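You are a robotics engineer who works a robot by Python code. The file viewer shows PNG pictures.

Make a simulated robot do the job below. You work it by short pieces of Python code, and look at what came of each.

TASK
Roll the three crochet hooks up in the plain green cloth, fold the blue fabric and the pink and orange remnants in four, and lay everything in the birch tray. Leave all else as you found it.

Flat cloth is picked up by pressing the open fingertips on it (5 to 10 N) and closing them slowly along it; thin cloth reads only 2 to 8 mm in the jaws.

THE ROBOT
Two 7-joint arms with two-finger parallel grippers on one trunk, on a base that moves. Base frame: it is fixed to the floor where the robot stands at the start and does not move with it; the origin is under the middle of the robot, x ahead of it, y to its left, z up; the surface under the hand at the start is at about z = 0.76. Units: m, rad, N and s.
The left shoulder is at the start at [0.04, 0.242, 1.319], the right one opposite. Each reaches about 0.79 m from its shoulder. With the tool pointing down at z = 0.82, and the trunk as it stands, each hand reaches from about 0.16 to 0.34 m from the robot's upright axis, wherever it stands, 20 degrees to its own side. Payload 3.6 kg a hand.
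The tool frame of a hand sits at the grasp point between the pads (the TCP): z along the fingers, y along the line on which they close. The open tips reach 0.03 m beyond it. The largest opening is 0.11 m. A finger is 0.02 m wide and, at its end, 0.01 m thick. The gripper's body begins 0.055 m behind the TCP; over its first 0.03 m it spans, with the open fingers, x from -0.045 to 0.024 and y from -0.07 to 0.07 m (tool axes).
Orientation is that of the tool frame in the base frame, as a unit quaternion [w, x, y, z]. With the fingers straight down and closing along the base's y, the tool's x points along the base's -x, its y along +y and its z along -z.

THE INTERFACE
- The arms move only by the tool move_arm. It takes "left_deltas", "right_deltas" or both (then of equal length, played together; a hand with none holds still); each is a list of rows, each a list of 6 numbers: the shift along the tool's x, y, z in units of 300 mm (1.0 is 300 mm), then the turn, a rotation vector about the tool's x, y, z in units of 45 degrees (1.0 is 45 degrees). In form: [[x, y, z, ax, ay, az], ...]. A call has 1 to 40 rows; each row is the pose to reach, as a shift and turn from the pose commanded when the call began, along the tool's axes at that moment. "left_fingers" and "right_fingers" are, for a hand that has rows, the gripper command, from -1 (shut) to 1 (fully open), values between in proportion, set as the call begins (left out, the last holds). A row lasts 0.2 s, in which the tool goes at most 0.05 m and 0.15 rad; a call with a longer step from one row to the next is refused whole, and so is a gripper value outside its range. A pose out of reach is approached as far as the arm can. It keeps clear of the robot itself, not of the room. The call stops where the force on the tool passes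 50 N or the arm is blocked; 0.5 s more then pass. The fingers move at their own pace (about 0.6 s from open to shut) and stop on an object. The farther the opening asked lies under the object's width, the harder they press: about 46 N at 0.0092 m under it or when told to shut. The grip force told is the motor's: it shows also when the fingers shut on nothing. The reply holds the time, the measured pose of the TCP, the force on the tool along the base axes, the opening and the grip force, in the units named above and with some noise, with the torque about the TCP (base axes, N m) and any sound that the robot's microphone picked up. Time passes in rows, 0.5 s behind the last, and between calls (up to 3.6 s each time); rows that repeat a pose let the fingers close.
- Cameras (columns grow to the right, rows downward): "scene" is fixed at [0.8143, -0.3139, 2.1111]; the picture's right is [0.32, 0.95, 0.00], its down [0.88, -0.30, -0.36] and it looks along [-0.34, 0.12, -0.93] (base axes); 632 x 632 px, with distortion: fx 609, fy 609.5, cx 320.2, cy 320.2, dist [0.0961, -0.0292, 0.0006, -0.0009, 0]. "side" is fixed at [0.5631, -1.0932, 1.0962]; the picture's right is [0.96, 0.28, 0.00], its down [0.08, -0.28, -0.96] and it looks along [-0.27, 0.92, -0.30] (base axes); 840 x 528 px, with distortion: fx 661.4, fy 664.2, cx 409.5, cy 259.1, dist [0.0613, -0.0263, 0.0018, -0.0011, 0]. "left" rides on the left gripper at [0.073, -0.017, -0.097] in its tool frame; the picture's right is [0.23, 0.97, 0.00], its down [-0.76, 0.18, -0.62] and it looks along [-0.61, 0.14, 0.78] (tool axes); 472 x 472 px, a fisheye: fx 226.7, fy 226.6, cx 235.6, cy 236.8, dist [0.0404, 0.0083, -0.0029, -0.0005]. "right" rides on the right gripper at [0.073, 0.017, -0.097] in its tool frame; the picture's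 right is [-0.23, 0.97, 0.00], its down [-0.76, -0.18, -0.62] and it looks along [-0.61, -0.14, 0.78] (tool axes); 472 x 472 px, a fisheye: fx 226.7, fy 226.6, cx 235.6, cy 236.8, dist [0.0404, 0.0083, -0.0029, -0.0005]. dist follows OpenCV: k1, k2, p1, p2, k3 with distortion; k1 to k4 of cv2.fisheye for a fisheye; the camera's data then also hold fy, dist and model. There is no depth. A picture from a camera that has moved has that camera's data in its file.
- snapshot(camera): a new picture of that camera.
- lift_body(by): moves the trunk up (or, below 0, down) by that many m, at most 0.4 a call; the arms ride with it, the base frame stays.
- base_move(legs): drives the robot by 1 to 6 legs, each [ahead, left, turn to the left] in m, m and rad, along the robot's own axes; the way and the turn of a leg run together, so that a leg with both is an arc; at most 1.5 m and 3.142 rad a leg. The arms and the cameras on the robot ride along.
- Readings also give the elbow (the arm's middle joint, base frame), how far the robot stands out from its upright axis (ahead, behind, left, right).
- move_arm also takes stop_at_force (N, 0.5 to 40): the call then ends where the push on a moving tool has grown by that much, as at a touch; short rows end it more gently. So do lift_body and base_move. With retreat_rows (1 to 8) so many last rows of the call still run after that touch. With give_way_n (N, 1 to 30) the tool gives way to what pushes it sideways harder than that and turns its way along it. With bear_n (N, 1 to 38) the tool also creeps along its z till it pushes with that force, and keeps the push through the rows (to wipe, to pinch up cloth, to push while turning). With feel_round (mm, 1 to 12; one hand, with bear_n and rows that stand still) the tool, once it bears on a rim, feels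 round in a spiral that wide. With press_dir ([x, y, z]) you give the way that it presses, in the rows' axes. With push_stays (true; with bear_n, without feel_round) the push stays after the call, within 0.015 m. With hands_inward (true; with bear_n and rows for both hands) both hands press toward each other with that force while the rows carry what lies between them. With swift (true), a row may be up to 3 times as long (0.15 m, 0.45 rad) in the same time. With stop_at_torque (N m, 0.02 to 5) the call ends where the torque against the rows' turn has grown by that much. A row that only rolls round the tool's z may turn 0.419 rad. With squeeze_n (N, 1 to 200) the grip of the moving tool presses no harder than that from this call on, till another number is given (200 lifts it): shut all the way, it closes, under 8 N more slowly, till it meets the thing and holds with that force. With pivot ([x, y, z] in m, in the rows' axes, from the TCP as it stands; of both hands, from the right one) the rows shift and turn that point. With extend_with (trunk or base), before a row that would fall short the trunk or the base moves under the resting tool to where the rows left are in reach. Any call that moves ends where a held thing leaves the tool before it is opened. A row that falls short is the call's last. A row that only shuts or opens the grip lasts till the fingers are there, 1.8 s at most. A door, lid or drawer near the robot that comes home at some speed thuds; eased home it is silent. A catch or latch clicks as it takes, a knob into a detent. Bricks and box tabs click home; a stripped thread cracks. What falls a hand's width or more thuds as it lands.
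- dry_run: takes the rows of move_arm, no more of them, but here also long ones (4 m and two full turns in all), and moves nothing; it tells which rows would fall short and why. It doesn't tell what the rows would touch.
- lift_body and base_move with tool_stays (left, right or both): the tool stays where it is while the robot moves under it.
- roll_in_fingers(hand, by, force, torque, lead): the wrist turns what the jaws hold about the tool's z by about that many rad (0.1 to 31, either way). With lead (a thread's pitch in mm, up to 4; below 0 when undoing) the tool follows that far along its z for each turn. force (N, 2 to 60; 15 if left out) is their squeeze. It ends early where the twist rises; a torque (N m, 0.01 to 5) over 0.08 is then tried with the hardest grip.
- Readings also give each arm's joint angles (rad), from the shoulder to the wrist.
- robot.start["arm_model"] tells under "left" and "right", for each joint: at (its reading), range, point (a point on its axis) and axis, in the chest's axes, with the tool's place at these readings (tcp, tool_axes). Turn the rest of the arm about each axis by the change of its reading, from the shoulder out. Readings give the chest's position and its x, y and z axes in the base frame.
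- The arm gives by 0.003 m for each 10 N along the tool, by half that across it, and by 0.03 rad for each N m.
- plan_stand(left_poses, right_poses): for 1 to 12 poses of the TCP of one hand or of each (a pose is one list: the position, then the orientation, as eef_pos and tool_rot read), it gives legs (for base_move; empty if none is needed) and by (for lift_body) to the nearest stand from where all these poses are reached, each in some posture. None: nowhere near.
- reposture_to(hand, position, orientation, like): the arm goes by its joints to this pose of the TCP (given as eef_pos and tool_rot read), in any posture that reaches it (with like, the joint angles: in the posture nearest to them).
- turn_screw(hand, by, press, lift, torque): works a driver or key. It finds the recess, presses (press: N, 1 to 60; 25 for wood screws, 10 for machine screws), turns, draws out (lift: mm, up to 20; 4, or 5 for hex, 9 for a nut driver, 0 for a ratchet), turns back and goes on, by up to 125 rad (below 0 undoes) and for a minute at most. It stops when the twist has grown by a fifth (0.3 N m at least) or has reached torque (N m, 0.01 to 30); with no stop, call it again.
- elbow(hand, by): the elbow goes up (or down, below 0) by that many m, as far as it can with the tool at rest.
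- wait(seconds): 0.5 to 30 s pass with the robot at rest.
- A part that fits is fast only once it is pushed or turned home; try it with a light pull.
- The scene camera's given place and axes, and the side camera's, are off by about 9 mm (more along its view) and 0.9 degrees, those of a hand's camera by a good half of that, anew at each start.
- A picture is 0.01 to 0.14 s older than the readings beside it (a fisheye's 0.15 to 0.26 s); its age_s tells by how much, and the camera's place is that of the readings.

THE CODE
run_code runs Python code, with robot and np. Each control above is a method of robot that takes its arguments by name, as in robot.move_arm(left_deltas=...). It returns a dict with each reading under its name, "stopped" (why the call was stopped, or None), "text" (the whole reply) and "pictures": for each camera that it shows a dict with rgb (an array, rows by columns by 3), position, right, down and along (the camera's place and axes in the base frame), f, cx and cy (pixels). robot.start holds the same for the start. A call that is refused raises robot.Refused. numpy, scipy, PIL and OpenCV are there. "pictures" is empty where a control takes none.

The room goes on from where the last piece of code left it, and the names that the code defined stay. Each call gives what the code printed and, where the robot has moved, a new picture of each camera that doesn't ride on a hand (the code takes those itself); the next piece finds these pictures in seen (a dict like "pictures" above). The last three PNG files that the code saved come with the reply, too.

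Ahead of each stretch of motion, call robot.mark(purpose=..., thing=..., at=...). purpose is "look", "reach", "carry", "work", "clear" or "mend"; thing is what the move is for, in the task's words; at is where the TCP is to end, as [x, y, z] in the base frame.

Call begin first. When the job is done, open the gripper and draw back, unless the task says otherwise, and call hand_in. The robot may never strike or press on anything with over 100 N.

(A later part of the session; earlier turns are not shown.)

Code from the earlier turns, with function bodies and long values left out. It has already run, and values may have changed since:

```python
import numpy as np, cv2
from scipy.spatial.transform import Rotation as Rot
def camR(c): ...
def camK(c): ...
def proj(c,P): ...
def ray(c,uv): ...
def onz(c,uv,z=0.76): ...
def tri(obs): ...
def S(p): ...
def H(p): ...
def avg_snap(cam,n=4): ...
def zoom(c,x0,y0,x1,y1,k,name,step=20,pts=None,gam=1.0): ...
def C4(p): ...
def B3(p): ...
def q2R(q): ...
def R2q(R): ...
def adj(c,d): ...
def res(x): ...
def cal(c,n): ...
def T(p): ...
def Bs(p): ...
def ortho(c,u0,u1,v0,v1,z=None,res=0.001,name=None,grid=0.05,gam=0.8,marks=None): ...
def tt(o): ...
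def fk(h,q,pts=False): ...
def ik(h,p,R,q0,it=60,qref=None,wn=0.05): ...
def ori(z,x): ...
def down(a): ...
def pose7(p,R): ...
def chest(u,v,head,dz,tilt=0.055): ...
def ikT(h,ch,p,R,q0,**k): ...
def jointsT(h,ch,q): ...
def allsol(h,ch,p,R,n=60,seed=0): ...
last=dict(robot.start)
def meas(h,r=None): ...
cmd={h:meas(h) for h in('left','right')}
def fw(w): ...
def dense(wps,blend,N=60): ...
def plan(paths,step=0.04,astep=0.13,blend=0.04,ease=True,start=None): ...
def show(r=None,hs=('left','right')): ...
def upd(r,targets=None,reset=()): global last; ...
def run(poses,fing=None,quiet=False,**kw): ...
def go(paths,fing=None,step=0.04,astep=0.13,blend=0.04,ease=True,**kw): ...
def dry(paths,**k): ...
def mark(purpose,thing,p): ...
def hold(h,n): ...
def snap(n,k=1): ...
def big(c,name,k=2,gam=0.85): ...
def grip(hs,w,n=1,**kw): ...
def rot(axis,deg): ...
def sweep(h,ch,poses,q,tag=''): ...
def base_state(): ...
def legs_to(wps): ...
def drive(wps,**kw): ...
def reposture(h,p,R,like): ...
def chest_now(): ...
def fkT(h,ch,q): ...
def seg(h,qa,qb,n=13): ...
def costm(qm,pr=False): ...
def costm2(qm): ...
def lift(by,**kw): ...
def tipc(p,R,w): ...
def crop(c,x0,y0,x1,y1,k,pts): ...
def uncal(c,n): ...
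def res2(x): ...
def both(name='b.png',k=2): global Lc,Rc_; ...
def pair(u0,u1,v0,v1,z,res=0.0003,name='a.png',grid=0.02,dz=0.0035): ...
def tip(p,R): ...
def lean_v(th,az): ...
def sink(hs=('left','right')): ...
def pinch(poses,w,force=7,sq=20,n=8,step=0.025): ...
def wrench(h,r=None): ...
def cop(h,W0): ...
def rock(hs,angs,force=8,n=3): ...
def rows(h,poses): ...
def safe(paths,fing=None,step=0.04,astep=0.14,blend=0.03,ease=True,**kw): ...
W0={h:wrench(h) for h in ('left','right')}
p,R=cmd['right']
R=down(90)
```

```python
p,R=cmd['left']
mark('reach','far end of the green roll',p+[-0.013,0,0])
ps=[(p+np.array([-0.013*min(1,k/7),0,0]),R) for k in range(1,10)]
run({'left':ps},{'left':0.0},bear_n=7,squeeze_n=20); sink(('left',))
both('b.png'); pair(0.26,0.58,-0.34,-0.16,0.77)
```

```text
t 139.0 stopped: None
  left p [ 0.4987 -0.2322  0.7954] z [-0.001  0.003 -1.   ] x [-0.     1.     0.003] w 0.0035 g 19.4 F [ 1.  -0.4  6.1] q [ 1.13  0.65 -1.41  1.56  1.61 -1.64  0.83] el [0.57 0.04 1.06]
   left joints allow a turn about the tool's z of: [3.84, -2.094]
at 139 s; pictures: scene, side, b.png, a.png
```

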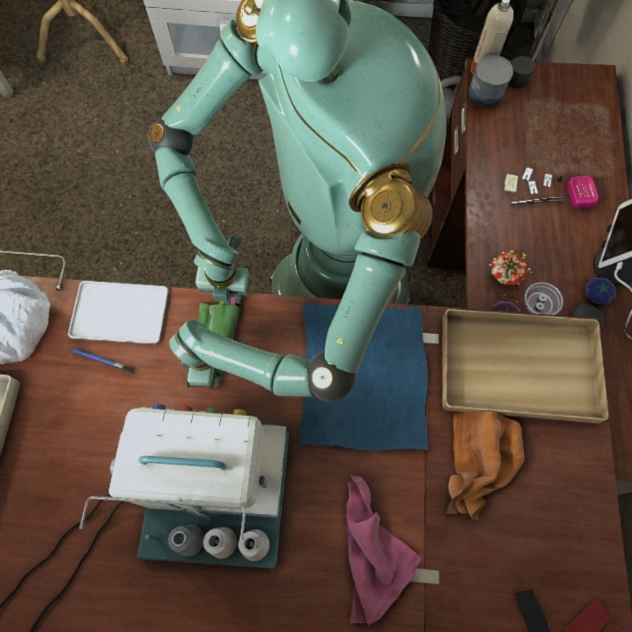

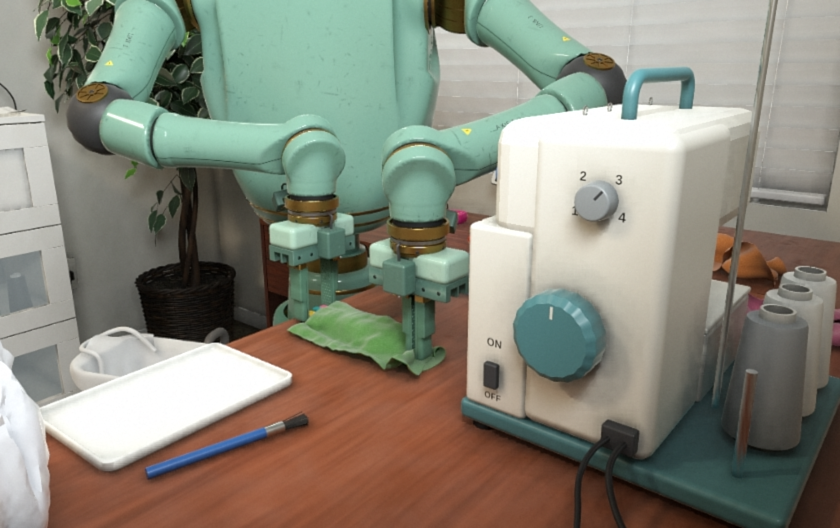

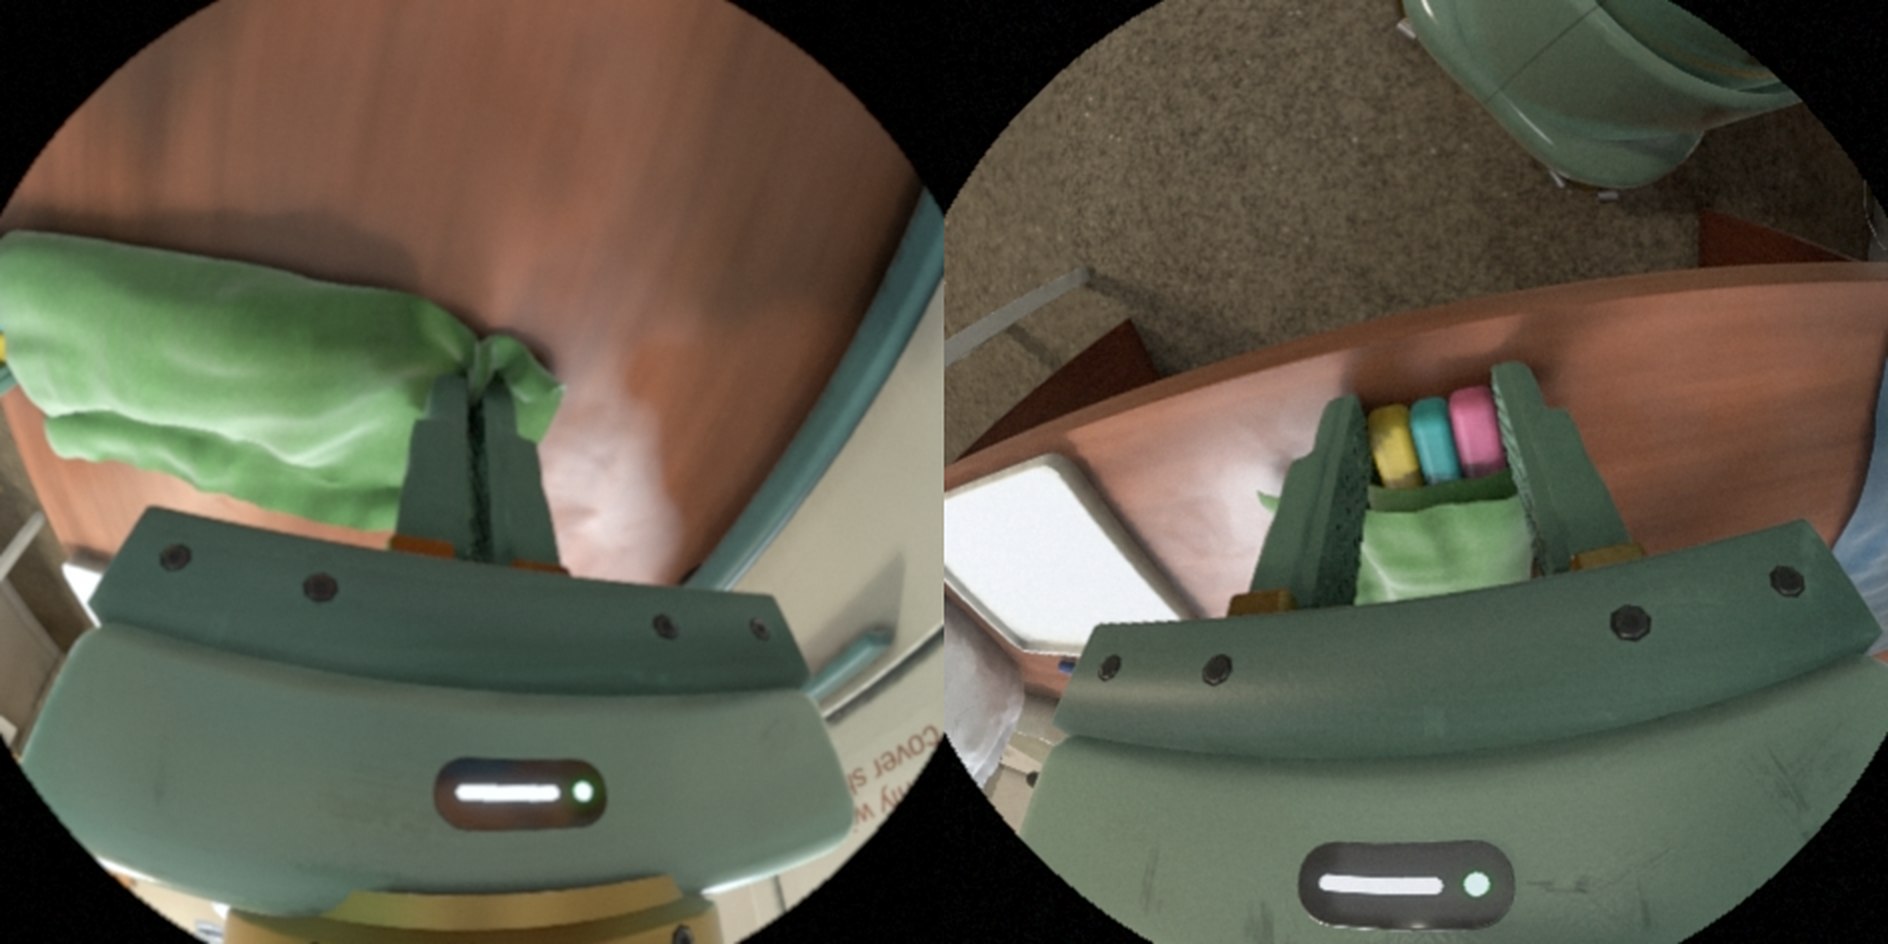

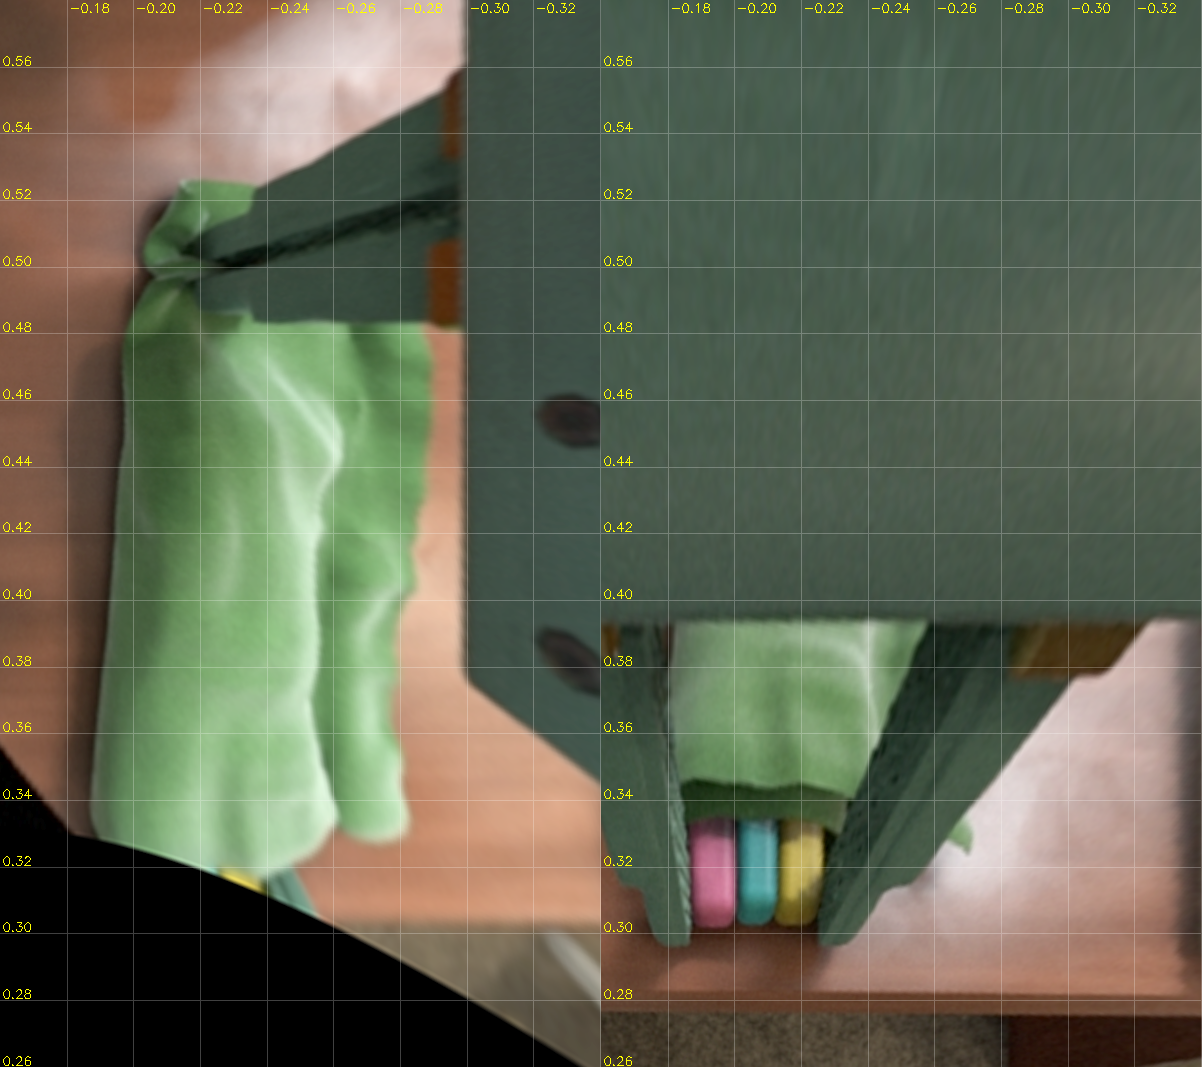

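```python
pl,Rl=cmd['left']; pr,Rr=cmd['right']
mark('carry','green roll with the crochet hooks',(pr[0],pr[1],0.895))
safe({'left':[((pl[0]-0.005,pl[1]+0.006,0.835),Rl),((pl[0]-0.008,pl[1]+0.009,0.903),down(90))],'right':[((pr[0],pr[1],0.83),Rr),((pr[0],pr[1],0.895),Rr)]},step=0.018)
both('b.png'); sd=snap('side'); zoom(sd,240,180,480,400,4,'a.png')
```

```text
t 141.5 stopped: None
  left p [ 0.4902 -0.2234  0.9025] z [-0.002  0.004 -1.   ] x [-0.     1.     0.004] w 0.0032 g 19.4 F [-0.4 -0.2  0.3] q [ 1.34  0.75 -1.41  1.8   1.88 -1.87  1.05] el [0.59 0.05 1.11]
  right p [ 0.3083 -0.2069  0.8953] z [ 0.002  0.002 -1.   ] x [-1.    -0.004 -0.002] w 0.0391 g 17.0 F [ 0.4 -0.1 -0.6] q [ 1.32  0.06 -1.54  1.74  1.85 -2.    1.33] el [ 0.07 -0.37  1.08]
   left joints allow a turn about the tool's z of: [4.189, -1.92] | right joints allow a turn about the tool's z of: [1.745, -4.538]
at 143 s; pictures: scene, side, b.png, a.png
```

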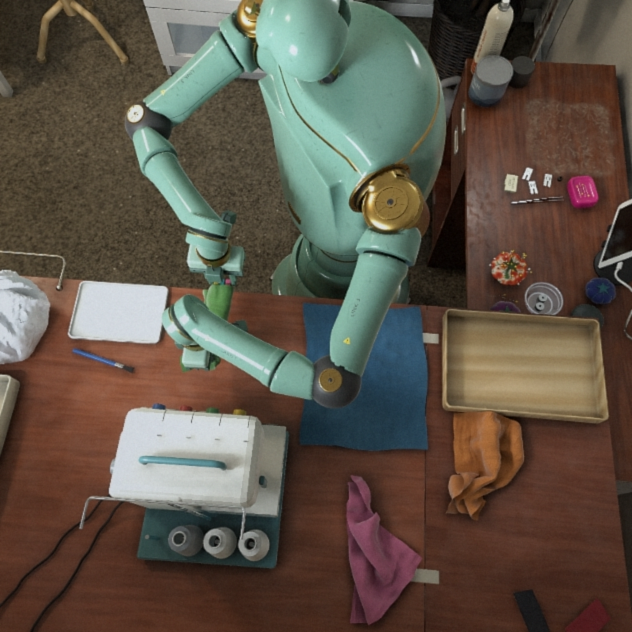

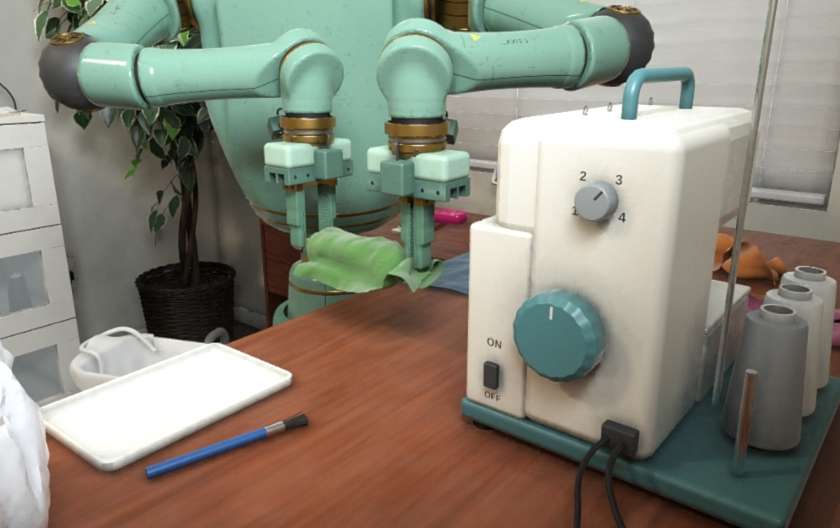

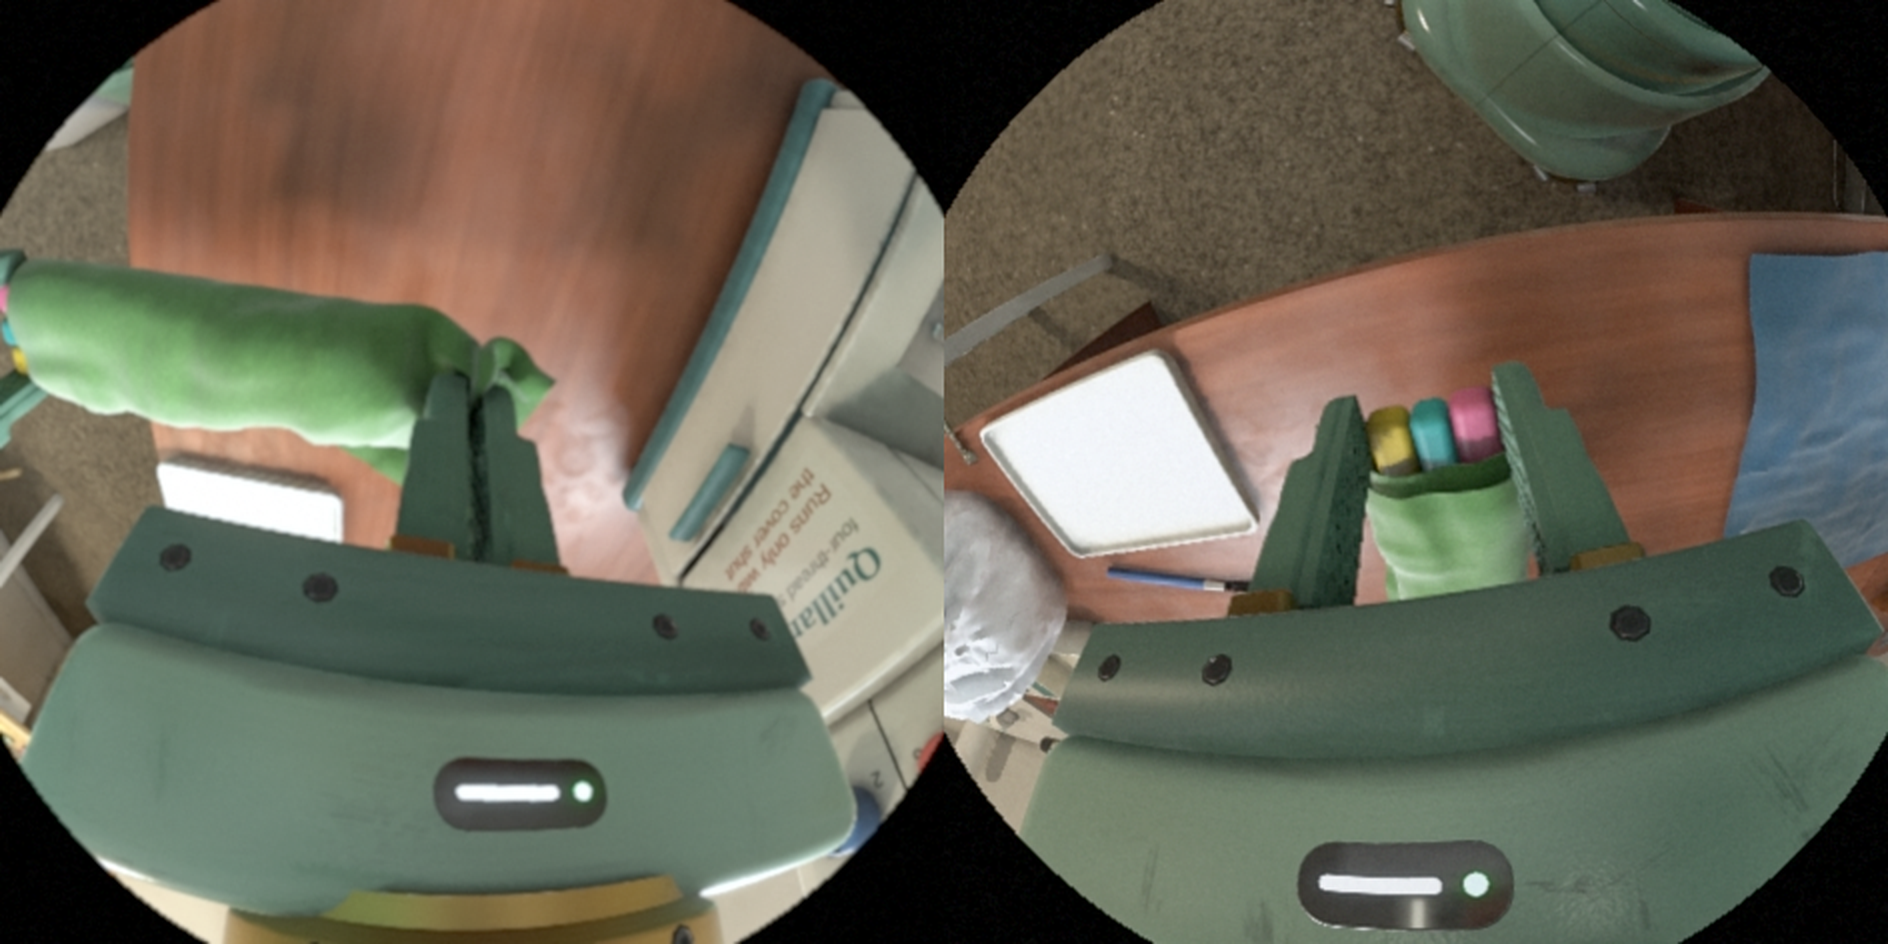

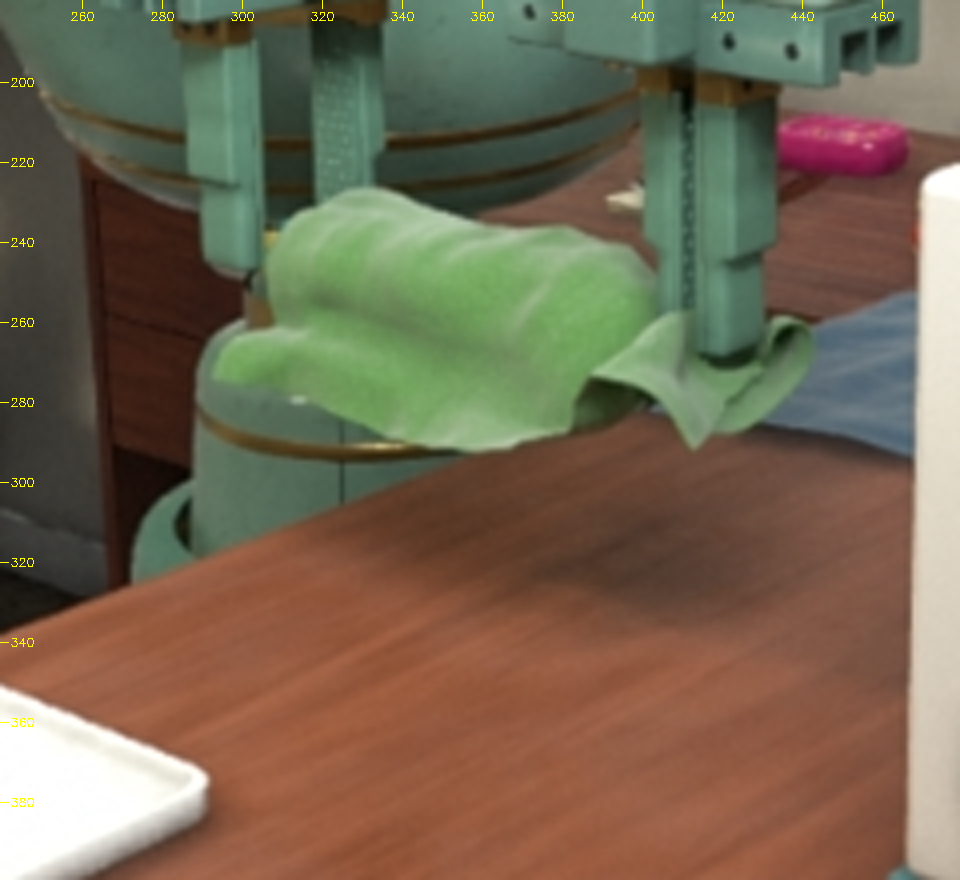

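```python
u0,v0,h0=base_state(); print(u0,v0,np.degrees(h0))
print({h:[j['range'] for j in robot.start['arm_model'][h]['joints']] if 'joints' in robot.start['arm_model'][h] else robot.start['arm_model'][h] for h in ('left',)})
```

```text
0.06308979696341487 0.06233303714014817 -56.753690721306334
{'left': {'at': [1.46363, 0.13265, -1.75196, 1.67674, 1.88391, -1.66155, 2.06298], 'range': [[-1.15192, 2.96706], [-0.40143, 2.56563], [-2.56563, 2.56563], [0.03491, 2.51327], [-2.86234, 2.86234], [-2.86234, 2.86234], [-3.00197, 3.00197]], 'point': [[0.0195, 0.1739, 0.0002], [0.0195, 0.242, 0.0002], [0.1117, 0.2543, -0.0097], [0.3302, 0.2548, -0.0384], [0.3596, 0.165, -0.0587], [0.3606, -0.0276, -0.094], [0.3639, -0.0277, -0.1489]], 'axis': [[0.0, -1.0, 0.0002], [0.1065, 0.0002, 0.9943], [-0.9856, -0.1323, 0.1056], [-0.1284, 0.1783, -0.9756], [-0.0053, 0.9836, 0.1805], [-0.7854, 0.421, 0.4538], [-0.0592, 0.0017, 0.9983]], 'slides': [False, False, False, False, False, False, False], 'tcp': [0.3719, -0.028, -0.2837], 'tool_axes': [[-0.9981, 0.0145, -0.0592], [0.0145, 0.9999, -0.0008], [0.0592, -0.0017, -0.9983]]}}
at 143 s; pictures: none, as the robot has not moved
```

```python
def rz(a): return Rot.from_euler('z',a).as_matrix()
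def base_path(wps,n=30):
    u,v,hd=base_state(); out=[(u,v,hd)]
    for a,l,t in legs_to(wps):
        for i in range(n):
            m=hd+t/n/2; u+=(a*np.cos(m)-l*np.sin(m))/n; v+=(a*np.sin(m)+l*np.cos(m))/n; hd+=t/n; out.append((u,v,hd))
    return out
def arm_pts(h):
    q=np.array(last[h+'_joint angles']); J=jointsT(h,chest_now(),q); p,R=meas(h); pts=[]
    for a,b,r in ((J[1],J[3],0.055),(J[3],J[5],0.05),(J[5],p-0.1*R[:,2],0.05)):
        for s in np.linspace(0,1,8): pts.append((*(a+s*(b-a)),r))
    for x in (-0.045,0.024):
        for y in (-0.07,0.07):
            for z in (-0.055,-0.1): pts.append((*(p+R@[x,y,z]),0.0))
    pts.append((*(p+R@[0.09,0,-0.1]),0.03)); pts.append((*(p+R@[0,0,0.03]),0.02))
    return np.array(pts)
def boxd(P,lo,hi): return np.linalg.norm(np.maximum(0,np.maximum(np.array(lo)-P[:,:3],P[:,:3]-np.array(hi))),axis=1)-P[:,3]
MACH=[((0.62,-0.33,0.76),(0.89,-0.07,1.045)),((0.61,-0.33,0.76),(0.89,-0.035,0.90)),((0.70,-0.30,1.0),(0.86,-0.07,1.22))]
def path_clear(wps):
    bp=base_path(wps); u0,v0,h0=bp[0]; out={}
    for h in ('left','right'):
        P=arm_pts(h); best=(9,None)
        for (u,v,hd) in bp:
            Q=P.copy(); Q[:,:3]=(P[:,:3]-[u0,v0,0])@rz(hd-h0).T+[u,v,0]
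            d=min(boxd(Q,*b).min() for b in MACH)
            if d<best[0]: best=(round(d,3),np.round([u,v,np.degrees(hd)],3))
        p,R=meas(h); u,v,hd=bp[-1]
        print(h,'min clearance',best,'end',((p-[u0,v0,0])@rz(hd-h0).T+[u,v,0]).round(3))
    B=np.array(bp); print('u range',B[:,0].min().round(3),B[:,0].max().round(3),'v',B[:,1].min().round(3),B[:,1].max().round(3))
for w in ([(0.13,0.115,33.2)],[(0.063,0.115,-17),(0.14,0.115,33.2)],[(0.05,0.11,-17),(0.14,0.115,33.2)]):
    print(w); path_clear(w)
pc,Rc=chest_now()
def chest_at(u,v,hd_deg,dz=0):
    u0,v0,h0=base_state(); pc,Rc=chest_now(); Z=rz(np.radians(hd_deg)-h0)
    return Z@(pc-[u0,v0,0])+[u,v,dz],Z@Rc
def lean_u(th,az): return rot([0,1,0],th)@down(az)   # body leans to +u
print(lean_u(30,180)[:,2])
ch=chest_at(0.14,0.115,33.2)
for h,az,v in (('left',180,0.542),('right',270,0.36)):
    sweep(h,ch,[tip((0.41,v,0.865),down(az)),tip((0.41,v,0.82),lean_u(35,az)),tip((0.45,v,0.785),lean_u(30,az)),tip((0.495,v,0.768),down(az))],np.array(last[h+'_joint angles']),h)
```

```text
[(0.13, 0.115, 33.2)]
left min clearance (np.float64(-0.011), array([  0.085,   0.064, -35.764])) end [0.416 0.542 0.903]
right min clearance (np.float64(0.045), array([ 0.125,  0.097, 15.209])) end [0.399 0.36  0.895]
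u range 0.063 0.13 v 0.062 0.115
[(0.063, 0.115, -17), (0.14, 0.115, 33.2)]
left min clearance (np.float64(0.0), array([  0.067,   0.078, -44.828])) end [0.426 0.542 0.903]
right min clearance (np.float64(0.06), array([ 0.115,  0.107, 16.467])) end [0.409 0.36  0.895]
u range 0.063 0.14 v 0.062 0.115
[(0.05, 0.11, -17), (0.14, 0.115, 33.2)]
left min clearance (np.float64(0.0), array([  0.062,   0.079, -43.502])) end [0.426 0.542 0.903]
right min clearance (np.float64(0.062), array([ 0.111,  0.104, 16.467])) end [0.409 0.36  0.895]
u range 0.05 0.14 v 0.062 0.115
[-0.5    0.    -0.866]
   left [0.41  0.542 0.895] [ 1.31  0.8  -1.41  1.86  1.85 -1.84  1.05] 0.0 el [0.14 0.65 1.11]
   left [0.427 0.542 0.845] [ 1.4   0.33 -1.71  1.1   2.39 -2.31  1.07] 0.0 el [0.27 0.58 1.1 ]
   left [0.465 0.542 0.811] [ 1.31  0.2  -1.59  0.84  2.17 -2.2   0.87] 0.0 el [0.29 0.54 1.08]
   left [0.495 0.542 0.798] [ 1.21  0.47 -1.45  1.31  1.65 -1.62  0.76] 0.0 el [0.22 0.59 1.06]
   right [0.41  0.36  0.895] [ 1.32  0.06 -1.55  1.74  1.85 -2.    1.33] 0.0 el [0.57 0.12 1.08]
   right [0.427 0.36  0.845] [ 1.05  0.16 -1.28  1.39  2.08 -1.83  0.7 ] 0.0 el [0.55 0.07 1.01]
   right [0.465 0.36  0.811] [ 1.03  0.15 -1.27  1.27  1.98 -1.83  0.59] 0.0 el [0.55 0.07 1.01]
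   right [0.495 0.36  0.798] [ 1.11  0.14 -1.47  1.45  1.55 -1.83  0.88] 0.0 el [0.56 0.08 1.02]
at 143 s; pictures: none, as the robot has not moved
```

```python
pl,Rl=cmd['left']; pr,Rr=cmd['right']; d=np.array([-0.04,0.01,0.0])
mark('carry','green roll with the crochet hooks',(0.40,0.32,0.895))
r=safe({'left':[(pl+d,Rl)],'right':[(pr+d,Rr)]},step=0.02)
for w in ([(0.14,0.115,33.2)],[(0.063,0.11,-20),(0.14,0.115,33.2)]):
    print(w); path_clear(w)
```

```text
t 144.1 stopped: None
  left p [ 0.4496 -0.2132  0.9021] z [-0.002  0.004 -1.   ] x [-0.     1.     0.004] w 0.0032 g 19.6 F [-0.3 -0.1 -0.3] q [ 1.34  0.73 -1.45  1.92  1.87 -1.87  1.2 ] el [0.59 0.04 1.11]
  right p [ 0.2688 -0.1961  0.8956] z [-0.     0.002 -1.   ] x [-1.    -0.002  0.   ] w 0.0391 g 17.4 F [ 0.1  0.2 -0.7] q [ 1.31  0.14 -1.58  1.92  1.85 -2.02  1.44] el [ 0.04 -0.38  1.08]
   left joints allow a turn about the tool's z of: [4.363, -1.92] | right joints allow a turn about the tool's z of: [1.571, -4.712]
[(0.14, 0.115, 33.2)]
left min clearance (np.float64(0.0), array([  0.087,   0.062, -35.764])) end [0.416 0.501 0.902]
right min clearance (np.float64(0.025), array([ 0.135,  0.099, 18.208])) end [0.399 0.32  0.896]
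u range 0.063 0.14 v 0.061 0.115
[(0.063, 0.11, -20), (0.14, 0.115, 33.2)]
left min clearance (np.float64(0.018), array([  0.067,   0.088, -37.152])) end [0.416 0.501 0.902]
right min clearance (np.float64(0.041), array([ 0.118,  0.106, 17.24 ])) end [0.399 0.32  0.896]
u range 0.063 0.14 v 0.062 0.115
at 144 s; pictures: scene, side
```

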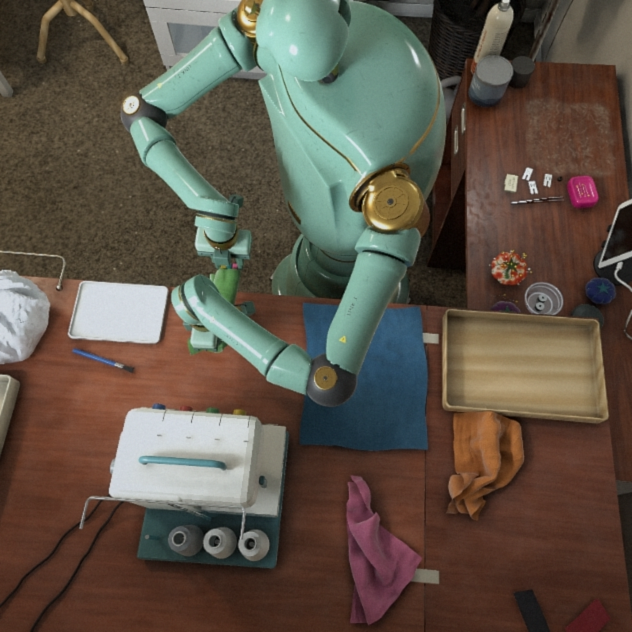

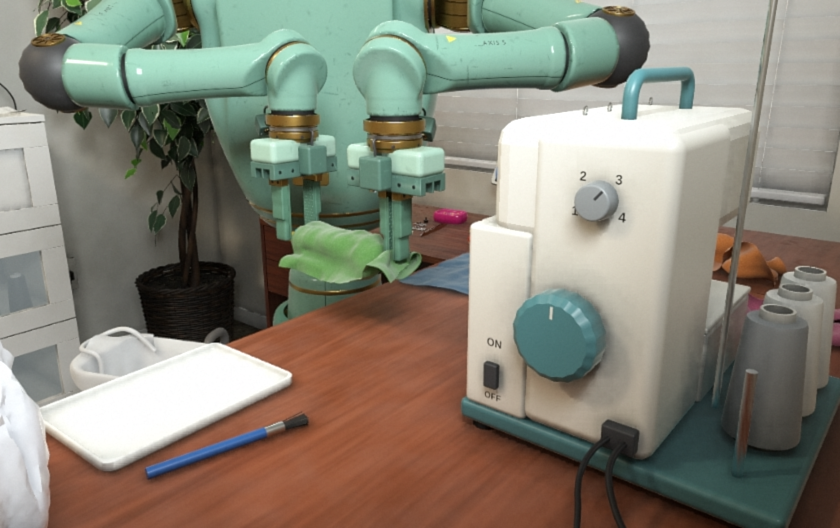

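```python
from PIL import Image, ImageDraw
sd=snap('side'); s0=dict(sd); s0['rgb']=robot.start['pictures']['side']['rgb']
def draw_rings(c,u,v,hd,zs,rs,box,k,name):
    x0,y0,x1,y1=box
    im=Image.fromarray(np.asarray(c['rgb'])[y0:y1,x0:x1]).resize(((x1-x0)*k,(y1-y0)*k),Image.BICUBIC); d=ImageDraw.Draw(im)
    cam=T(c['position']); a=np.arctan2(cam[1]-v,cam[0]-u)+np.pi/2
    for z in zs:
        for r in rs:
            px=np.ravel(proj(c,np.array([u+r*np.cos(a),v+r*np.sin(a),z])))
            X,Y=(px[0]-x0+.5)*k,(px[1]-y0+.5)*k; d.ellipse([X-2,Y-2,X+2,Y+2],fill='red')
            if r==rs[-1]: d.text((X+4,Y-5),'%.2f'%z,fill='yellow')
            if z==zs[-1]: d.text((X-8,Y-14),'%.2f'%r,fill='yellow')
    im.save(name); print(np.degrees(a))
draw_rings(s0,0,0,0,[0.7,0.75,0.8,0.85,0.9,0.95,1.0,1.05,1.1],[-0.2,-0.15,-0.1,0,0.1,0.15,0.2],(150,0,480,360),3,'a.png')
draw_rings(sd,u0,v0,0,[0.6,0.65,0.7,0.75,0.8,0.85,0.9,0.95,1.0],[-0.2,-0.15,-0.1,0,0.1,0.15,0.2],(180,0,510,360),3,'b.png')
```

```text
49.919690688860875
45.75444750261889
at 146 s; pictures: a.png, b.png
```

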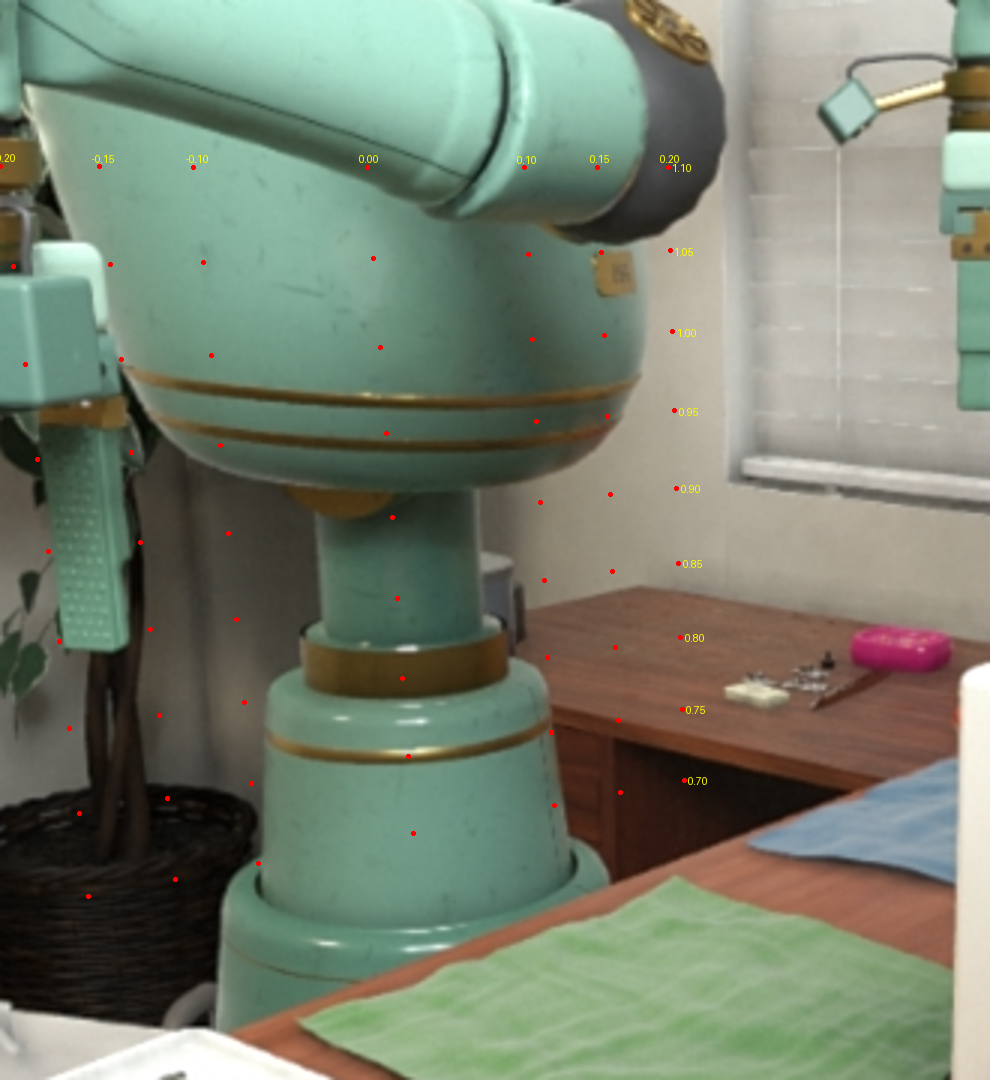

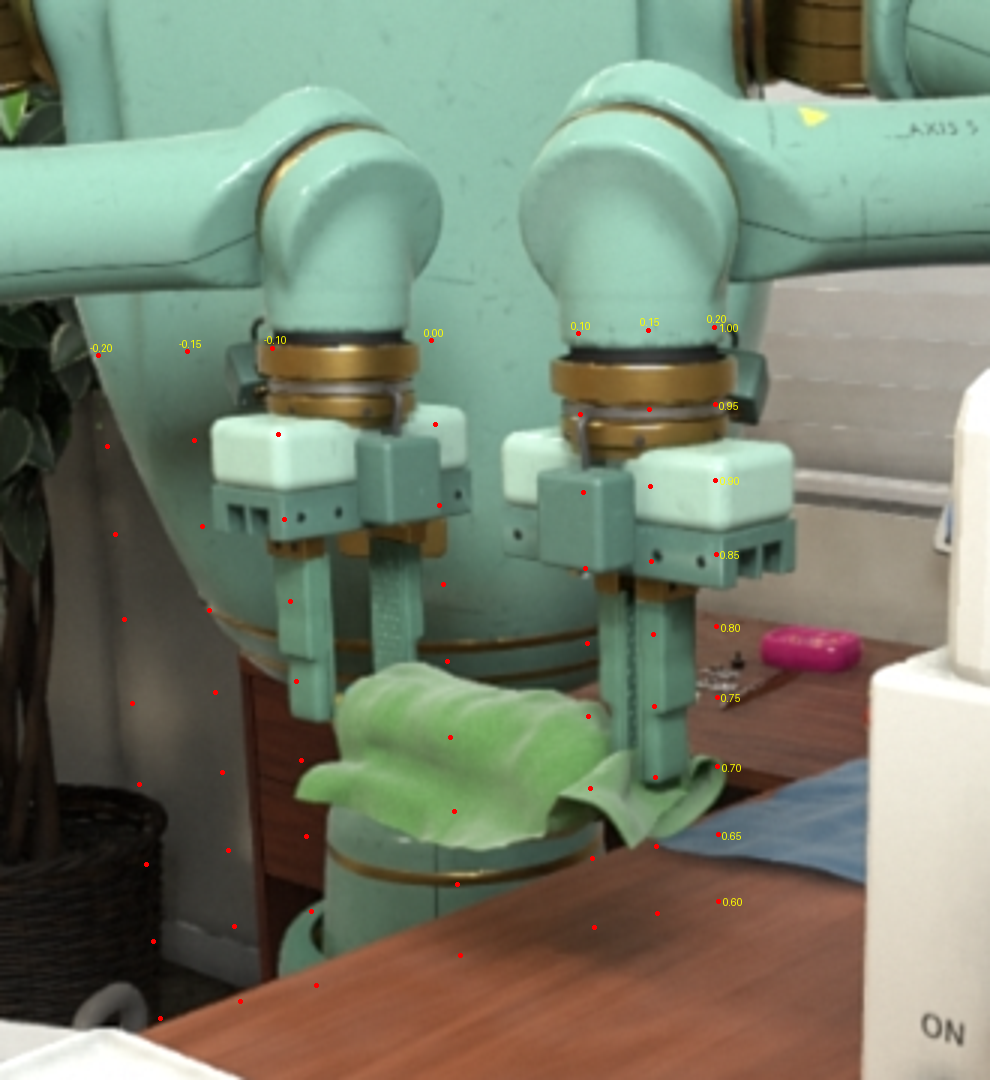

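```python
s=snap('scene'); zoom(s,440,0,632,360,3,'a.png'); zoom(s0,400,0,840,300,2,'b.png')
for z in (0.67,0.8,0.9,1.0,1.1):
    print(z,T(onz(s,np.array([[603,255],[630,203],[628,330]]),z)).round(2).tolist())
```

```text
0.67 [[0.07, 0.74, 0.67], [-0.09, 0.82, 0.67], [0.28, 0.78, 0.67]]
0.8 [[0.14, 0.67, 0.8], [-0.01, 0.75, 0.8], [0.33, 0.71, 0.8]]
0.9 [[0.2, 0.62, 0.9], [0.06, 0.69, 0.9], [0.37, 0.66, 0.9]]
1.0 [[0.25, 0.57, 1.0], [0.13, 0.64, 1.0], [0.41, 0.61, 1.0]]
1.1 [[0.31, 0.52, 1.1], [0.19, 0.58, 1.1], [0.45, 0.55, 1.1]]
at 148 s; pictures: a.png, b.png
```

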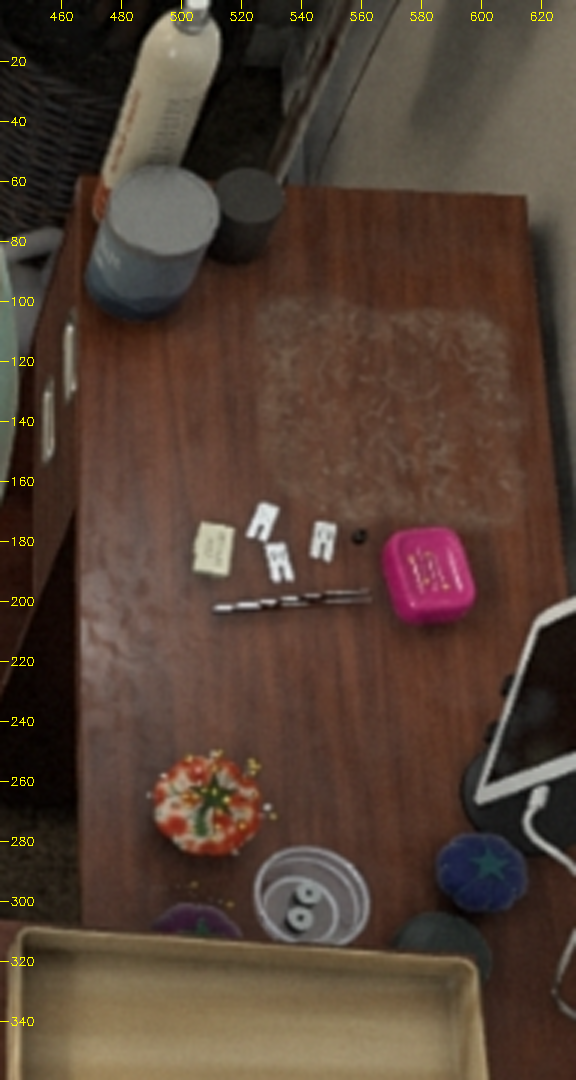

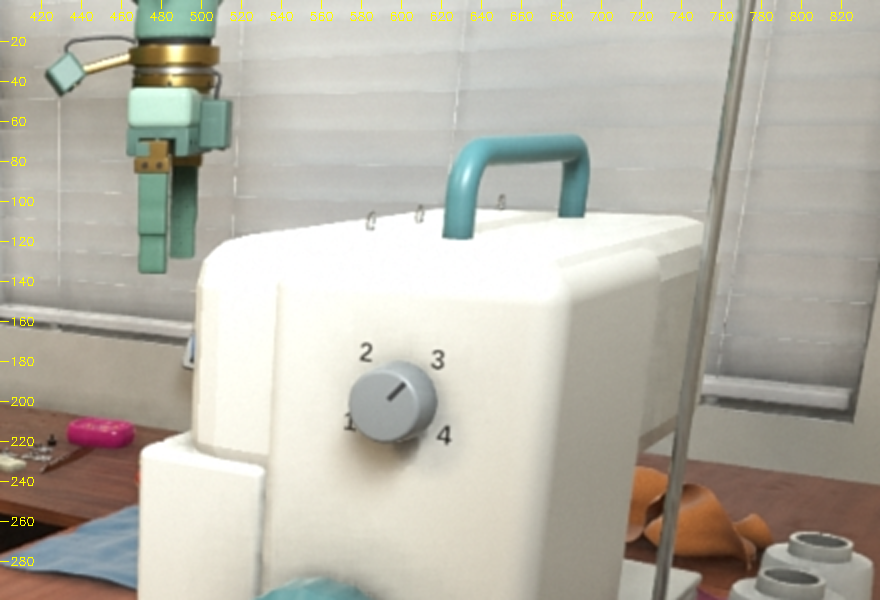

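```python
mark('carry','green roll with the crochet hooks',(0.40,0.32,0.895))
drive([(0.063,0.11,-20),(0.14,0.115,33.2)])
both('b.png'); pair(0.28,0.60,0.26,0.68,0.765,res=0.0006)
```

```text
legs [[-0.03   0.038  0.641]
 [ 0.08  -0.004  0.929]]
t 168.2 stopped: None
  left p [0.4084 0.5062 0.9018] z [-0.004 -0.003 -1.   ] x [-1.    -0.018  0.004] w 0.0032 g 19.5 F [-0.1  0.1  0.1] q [ 1.34  0.73 -1.45  1.92  1.87 -1.87  1.19] el [0.15 0.64 1.11]
  right p [0.395 0.325 0.895] z [-0.003 -0.001 -1.   ] x [ 0.019 -1.     0.001] w 0.0391 g 17.6 F [-0.2  0.4 -0.5] q [ 1.31  0.14 -1.58  1.92  1.85 -2.01  1.44] el [0.58 0.1  1.08]
base 0.138 0.117 34.1
at 168 s; pictures: scene, side, b.png, a.png
```

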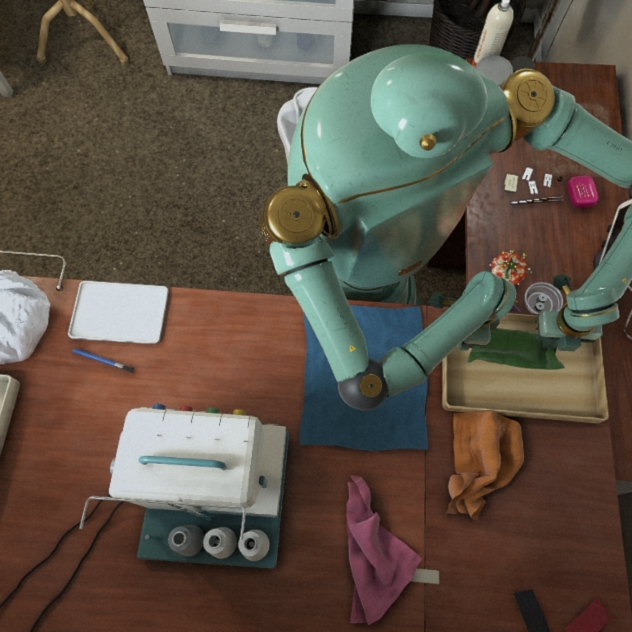

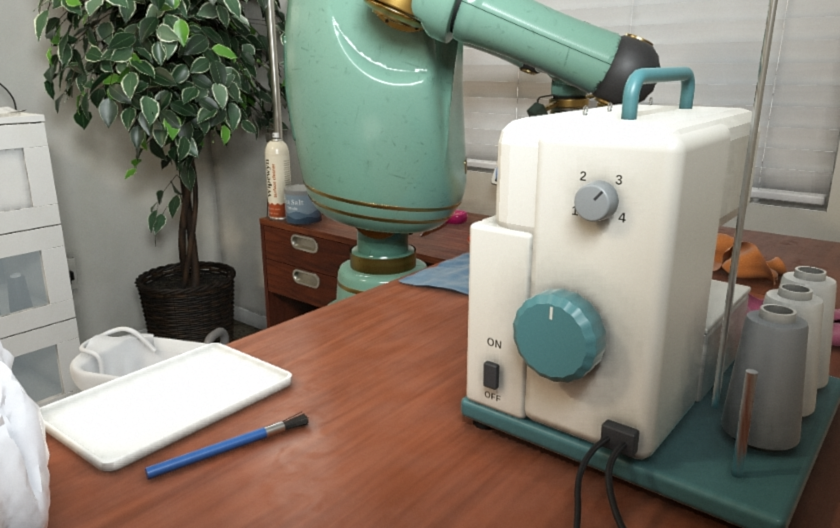

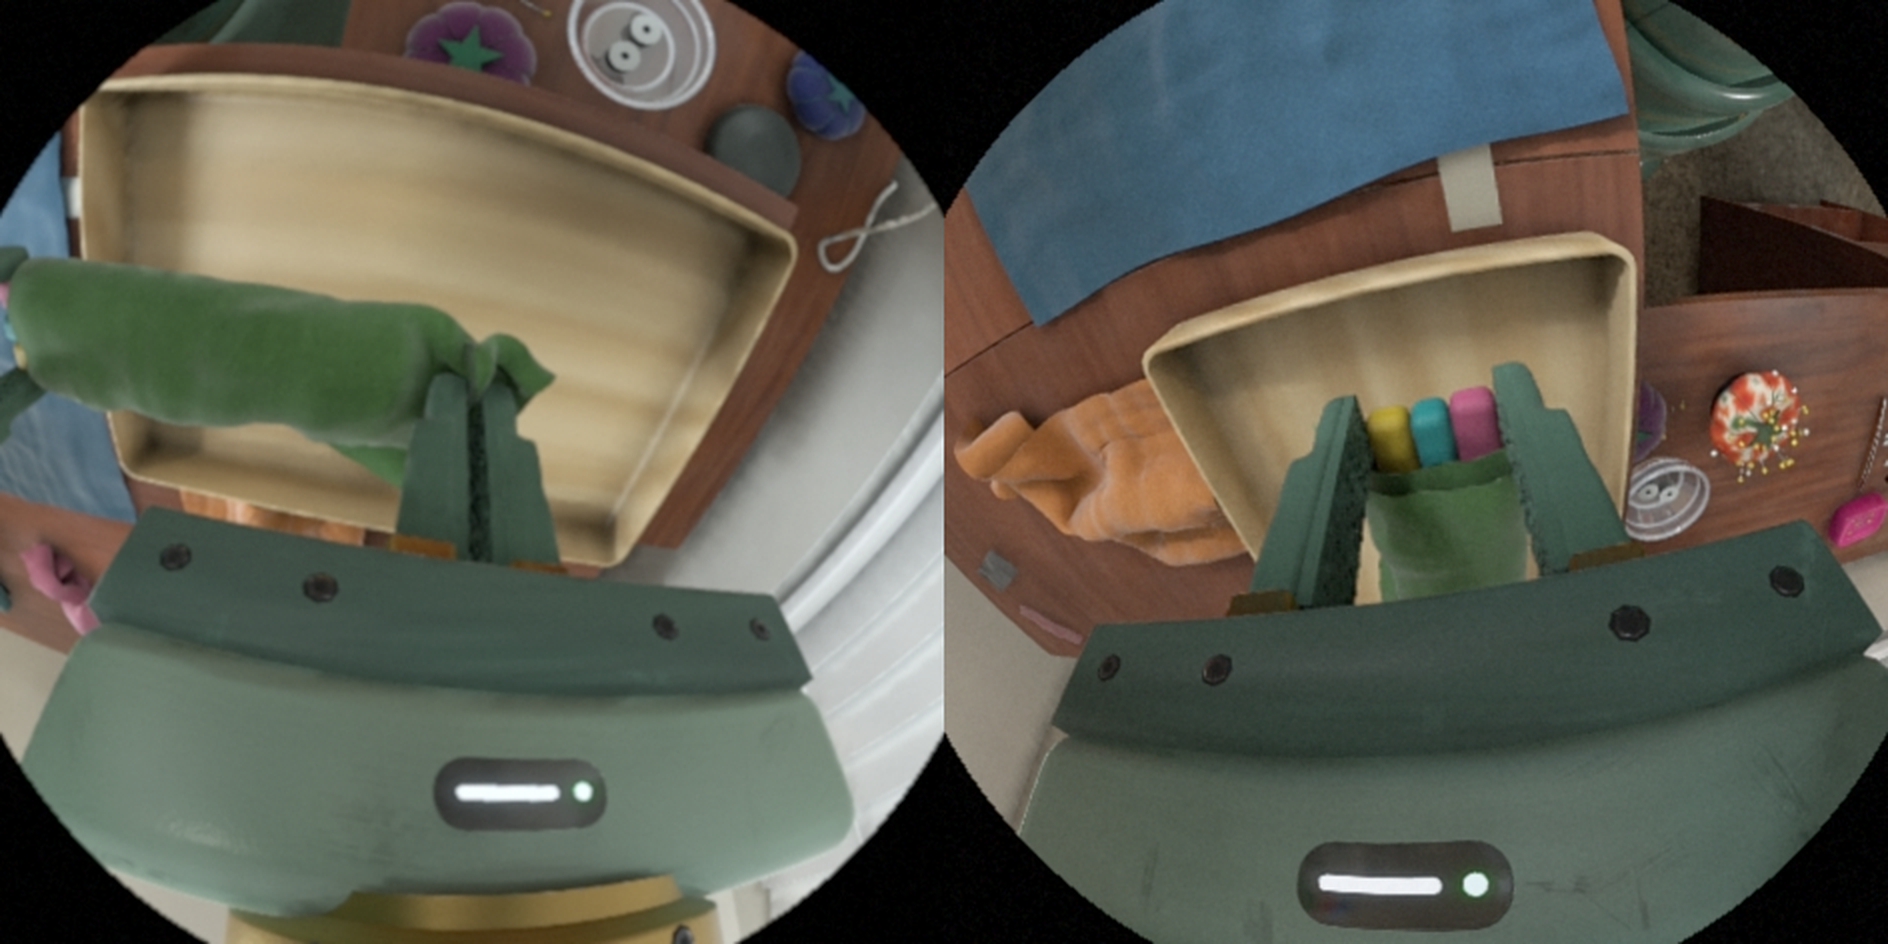

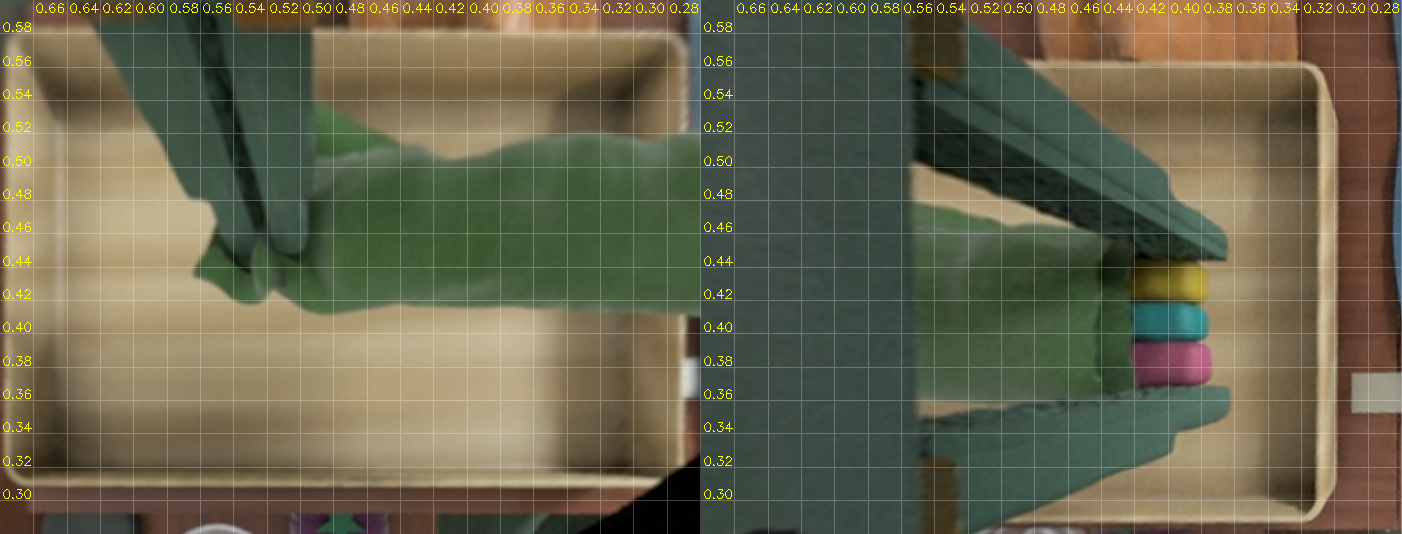

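```python
pair(0.28,0.60,0.26,0.68,0.805,res=0.0006)
s=snap('scene'); zoom(s,430,290,620,430,6,'c.png')
```

```text
at 170 s; pictures: a.png, c.png
```

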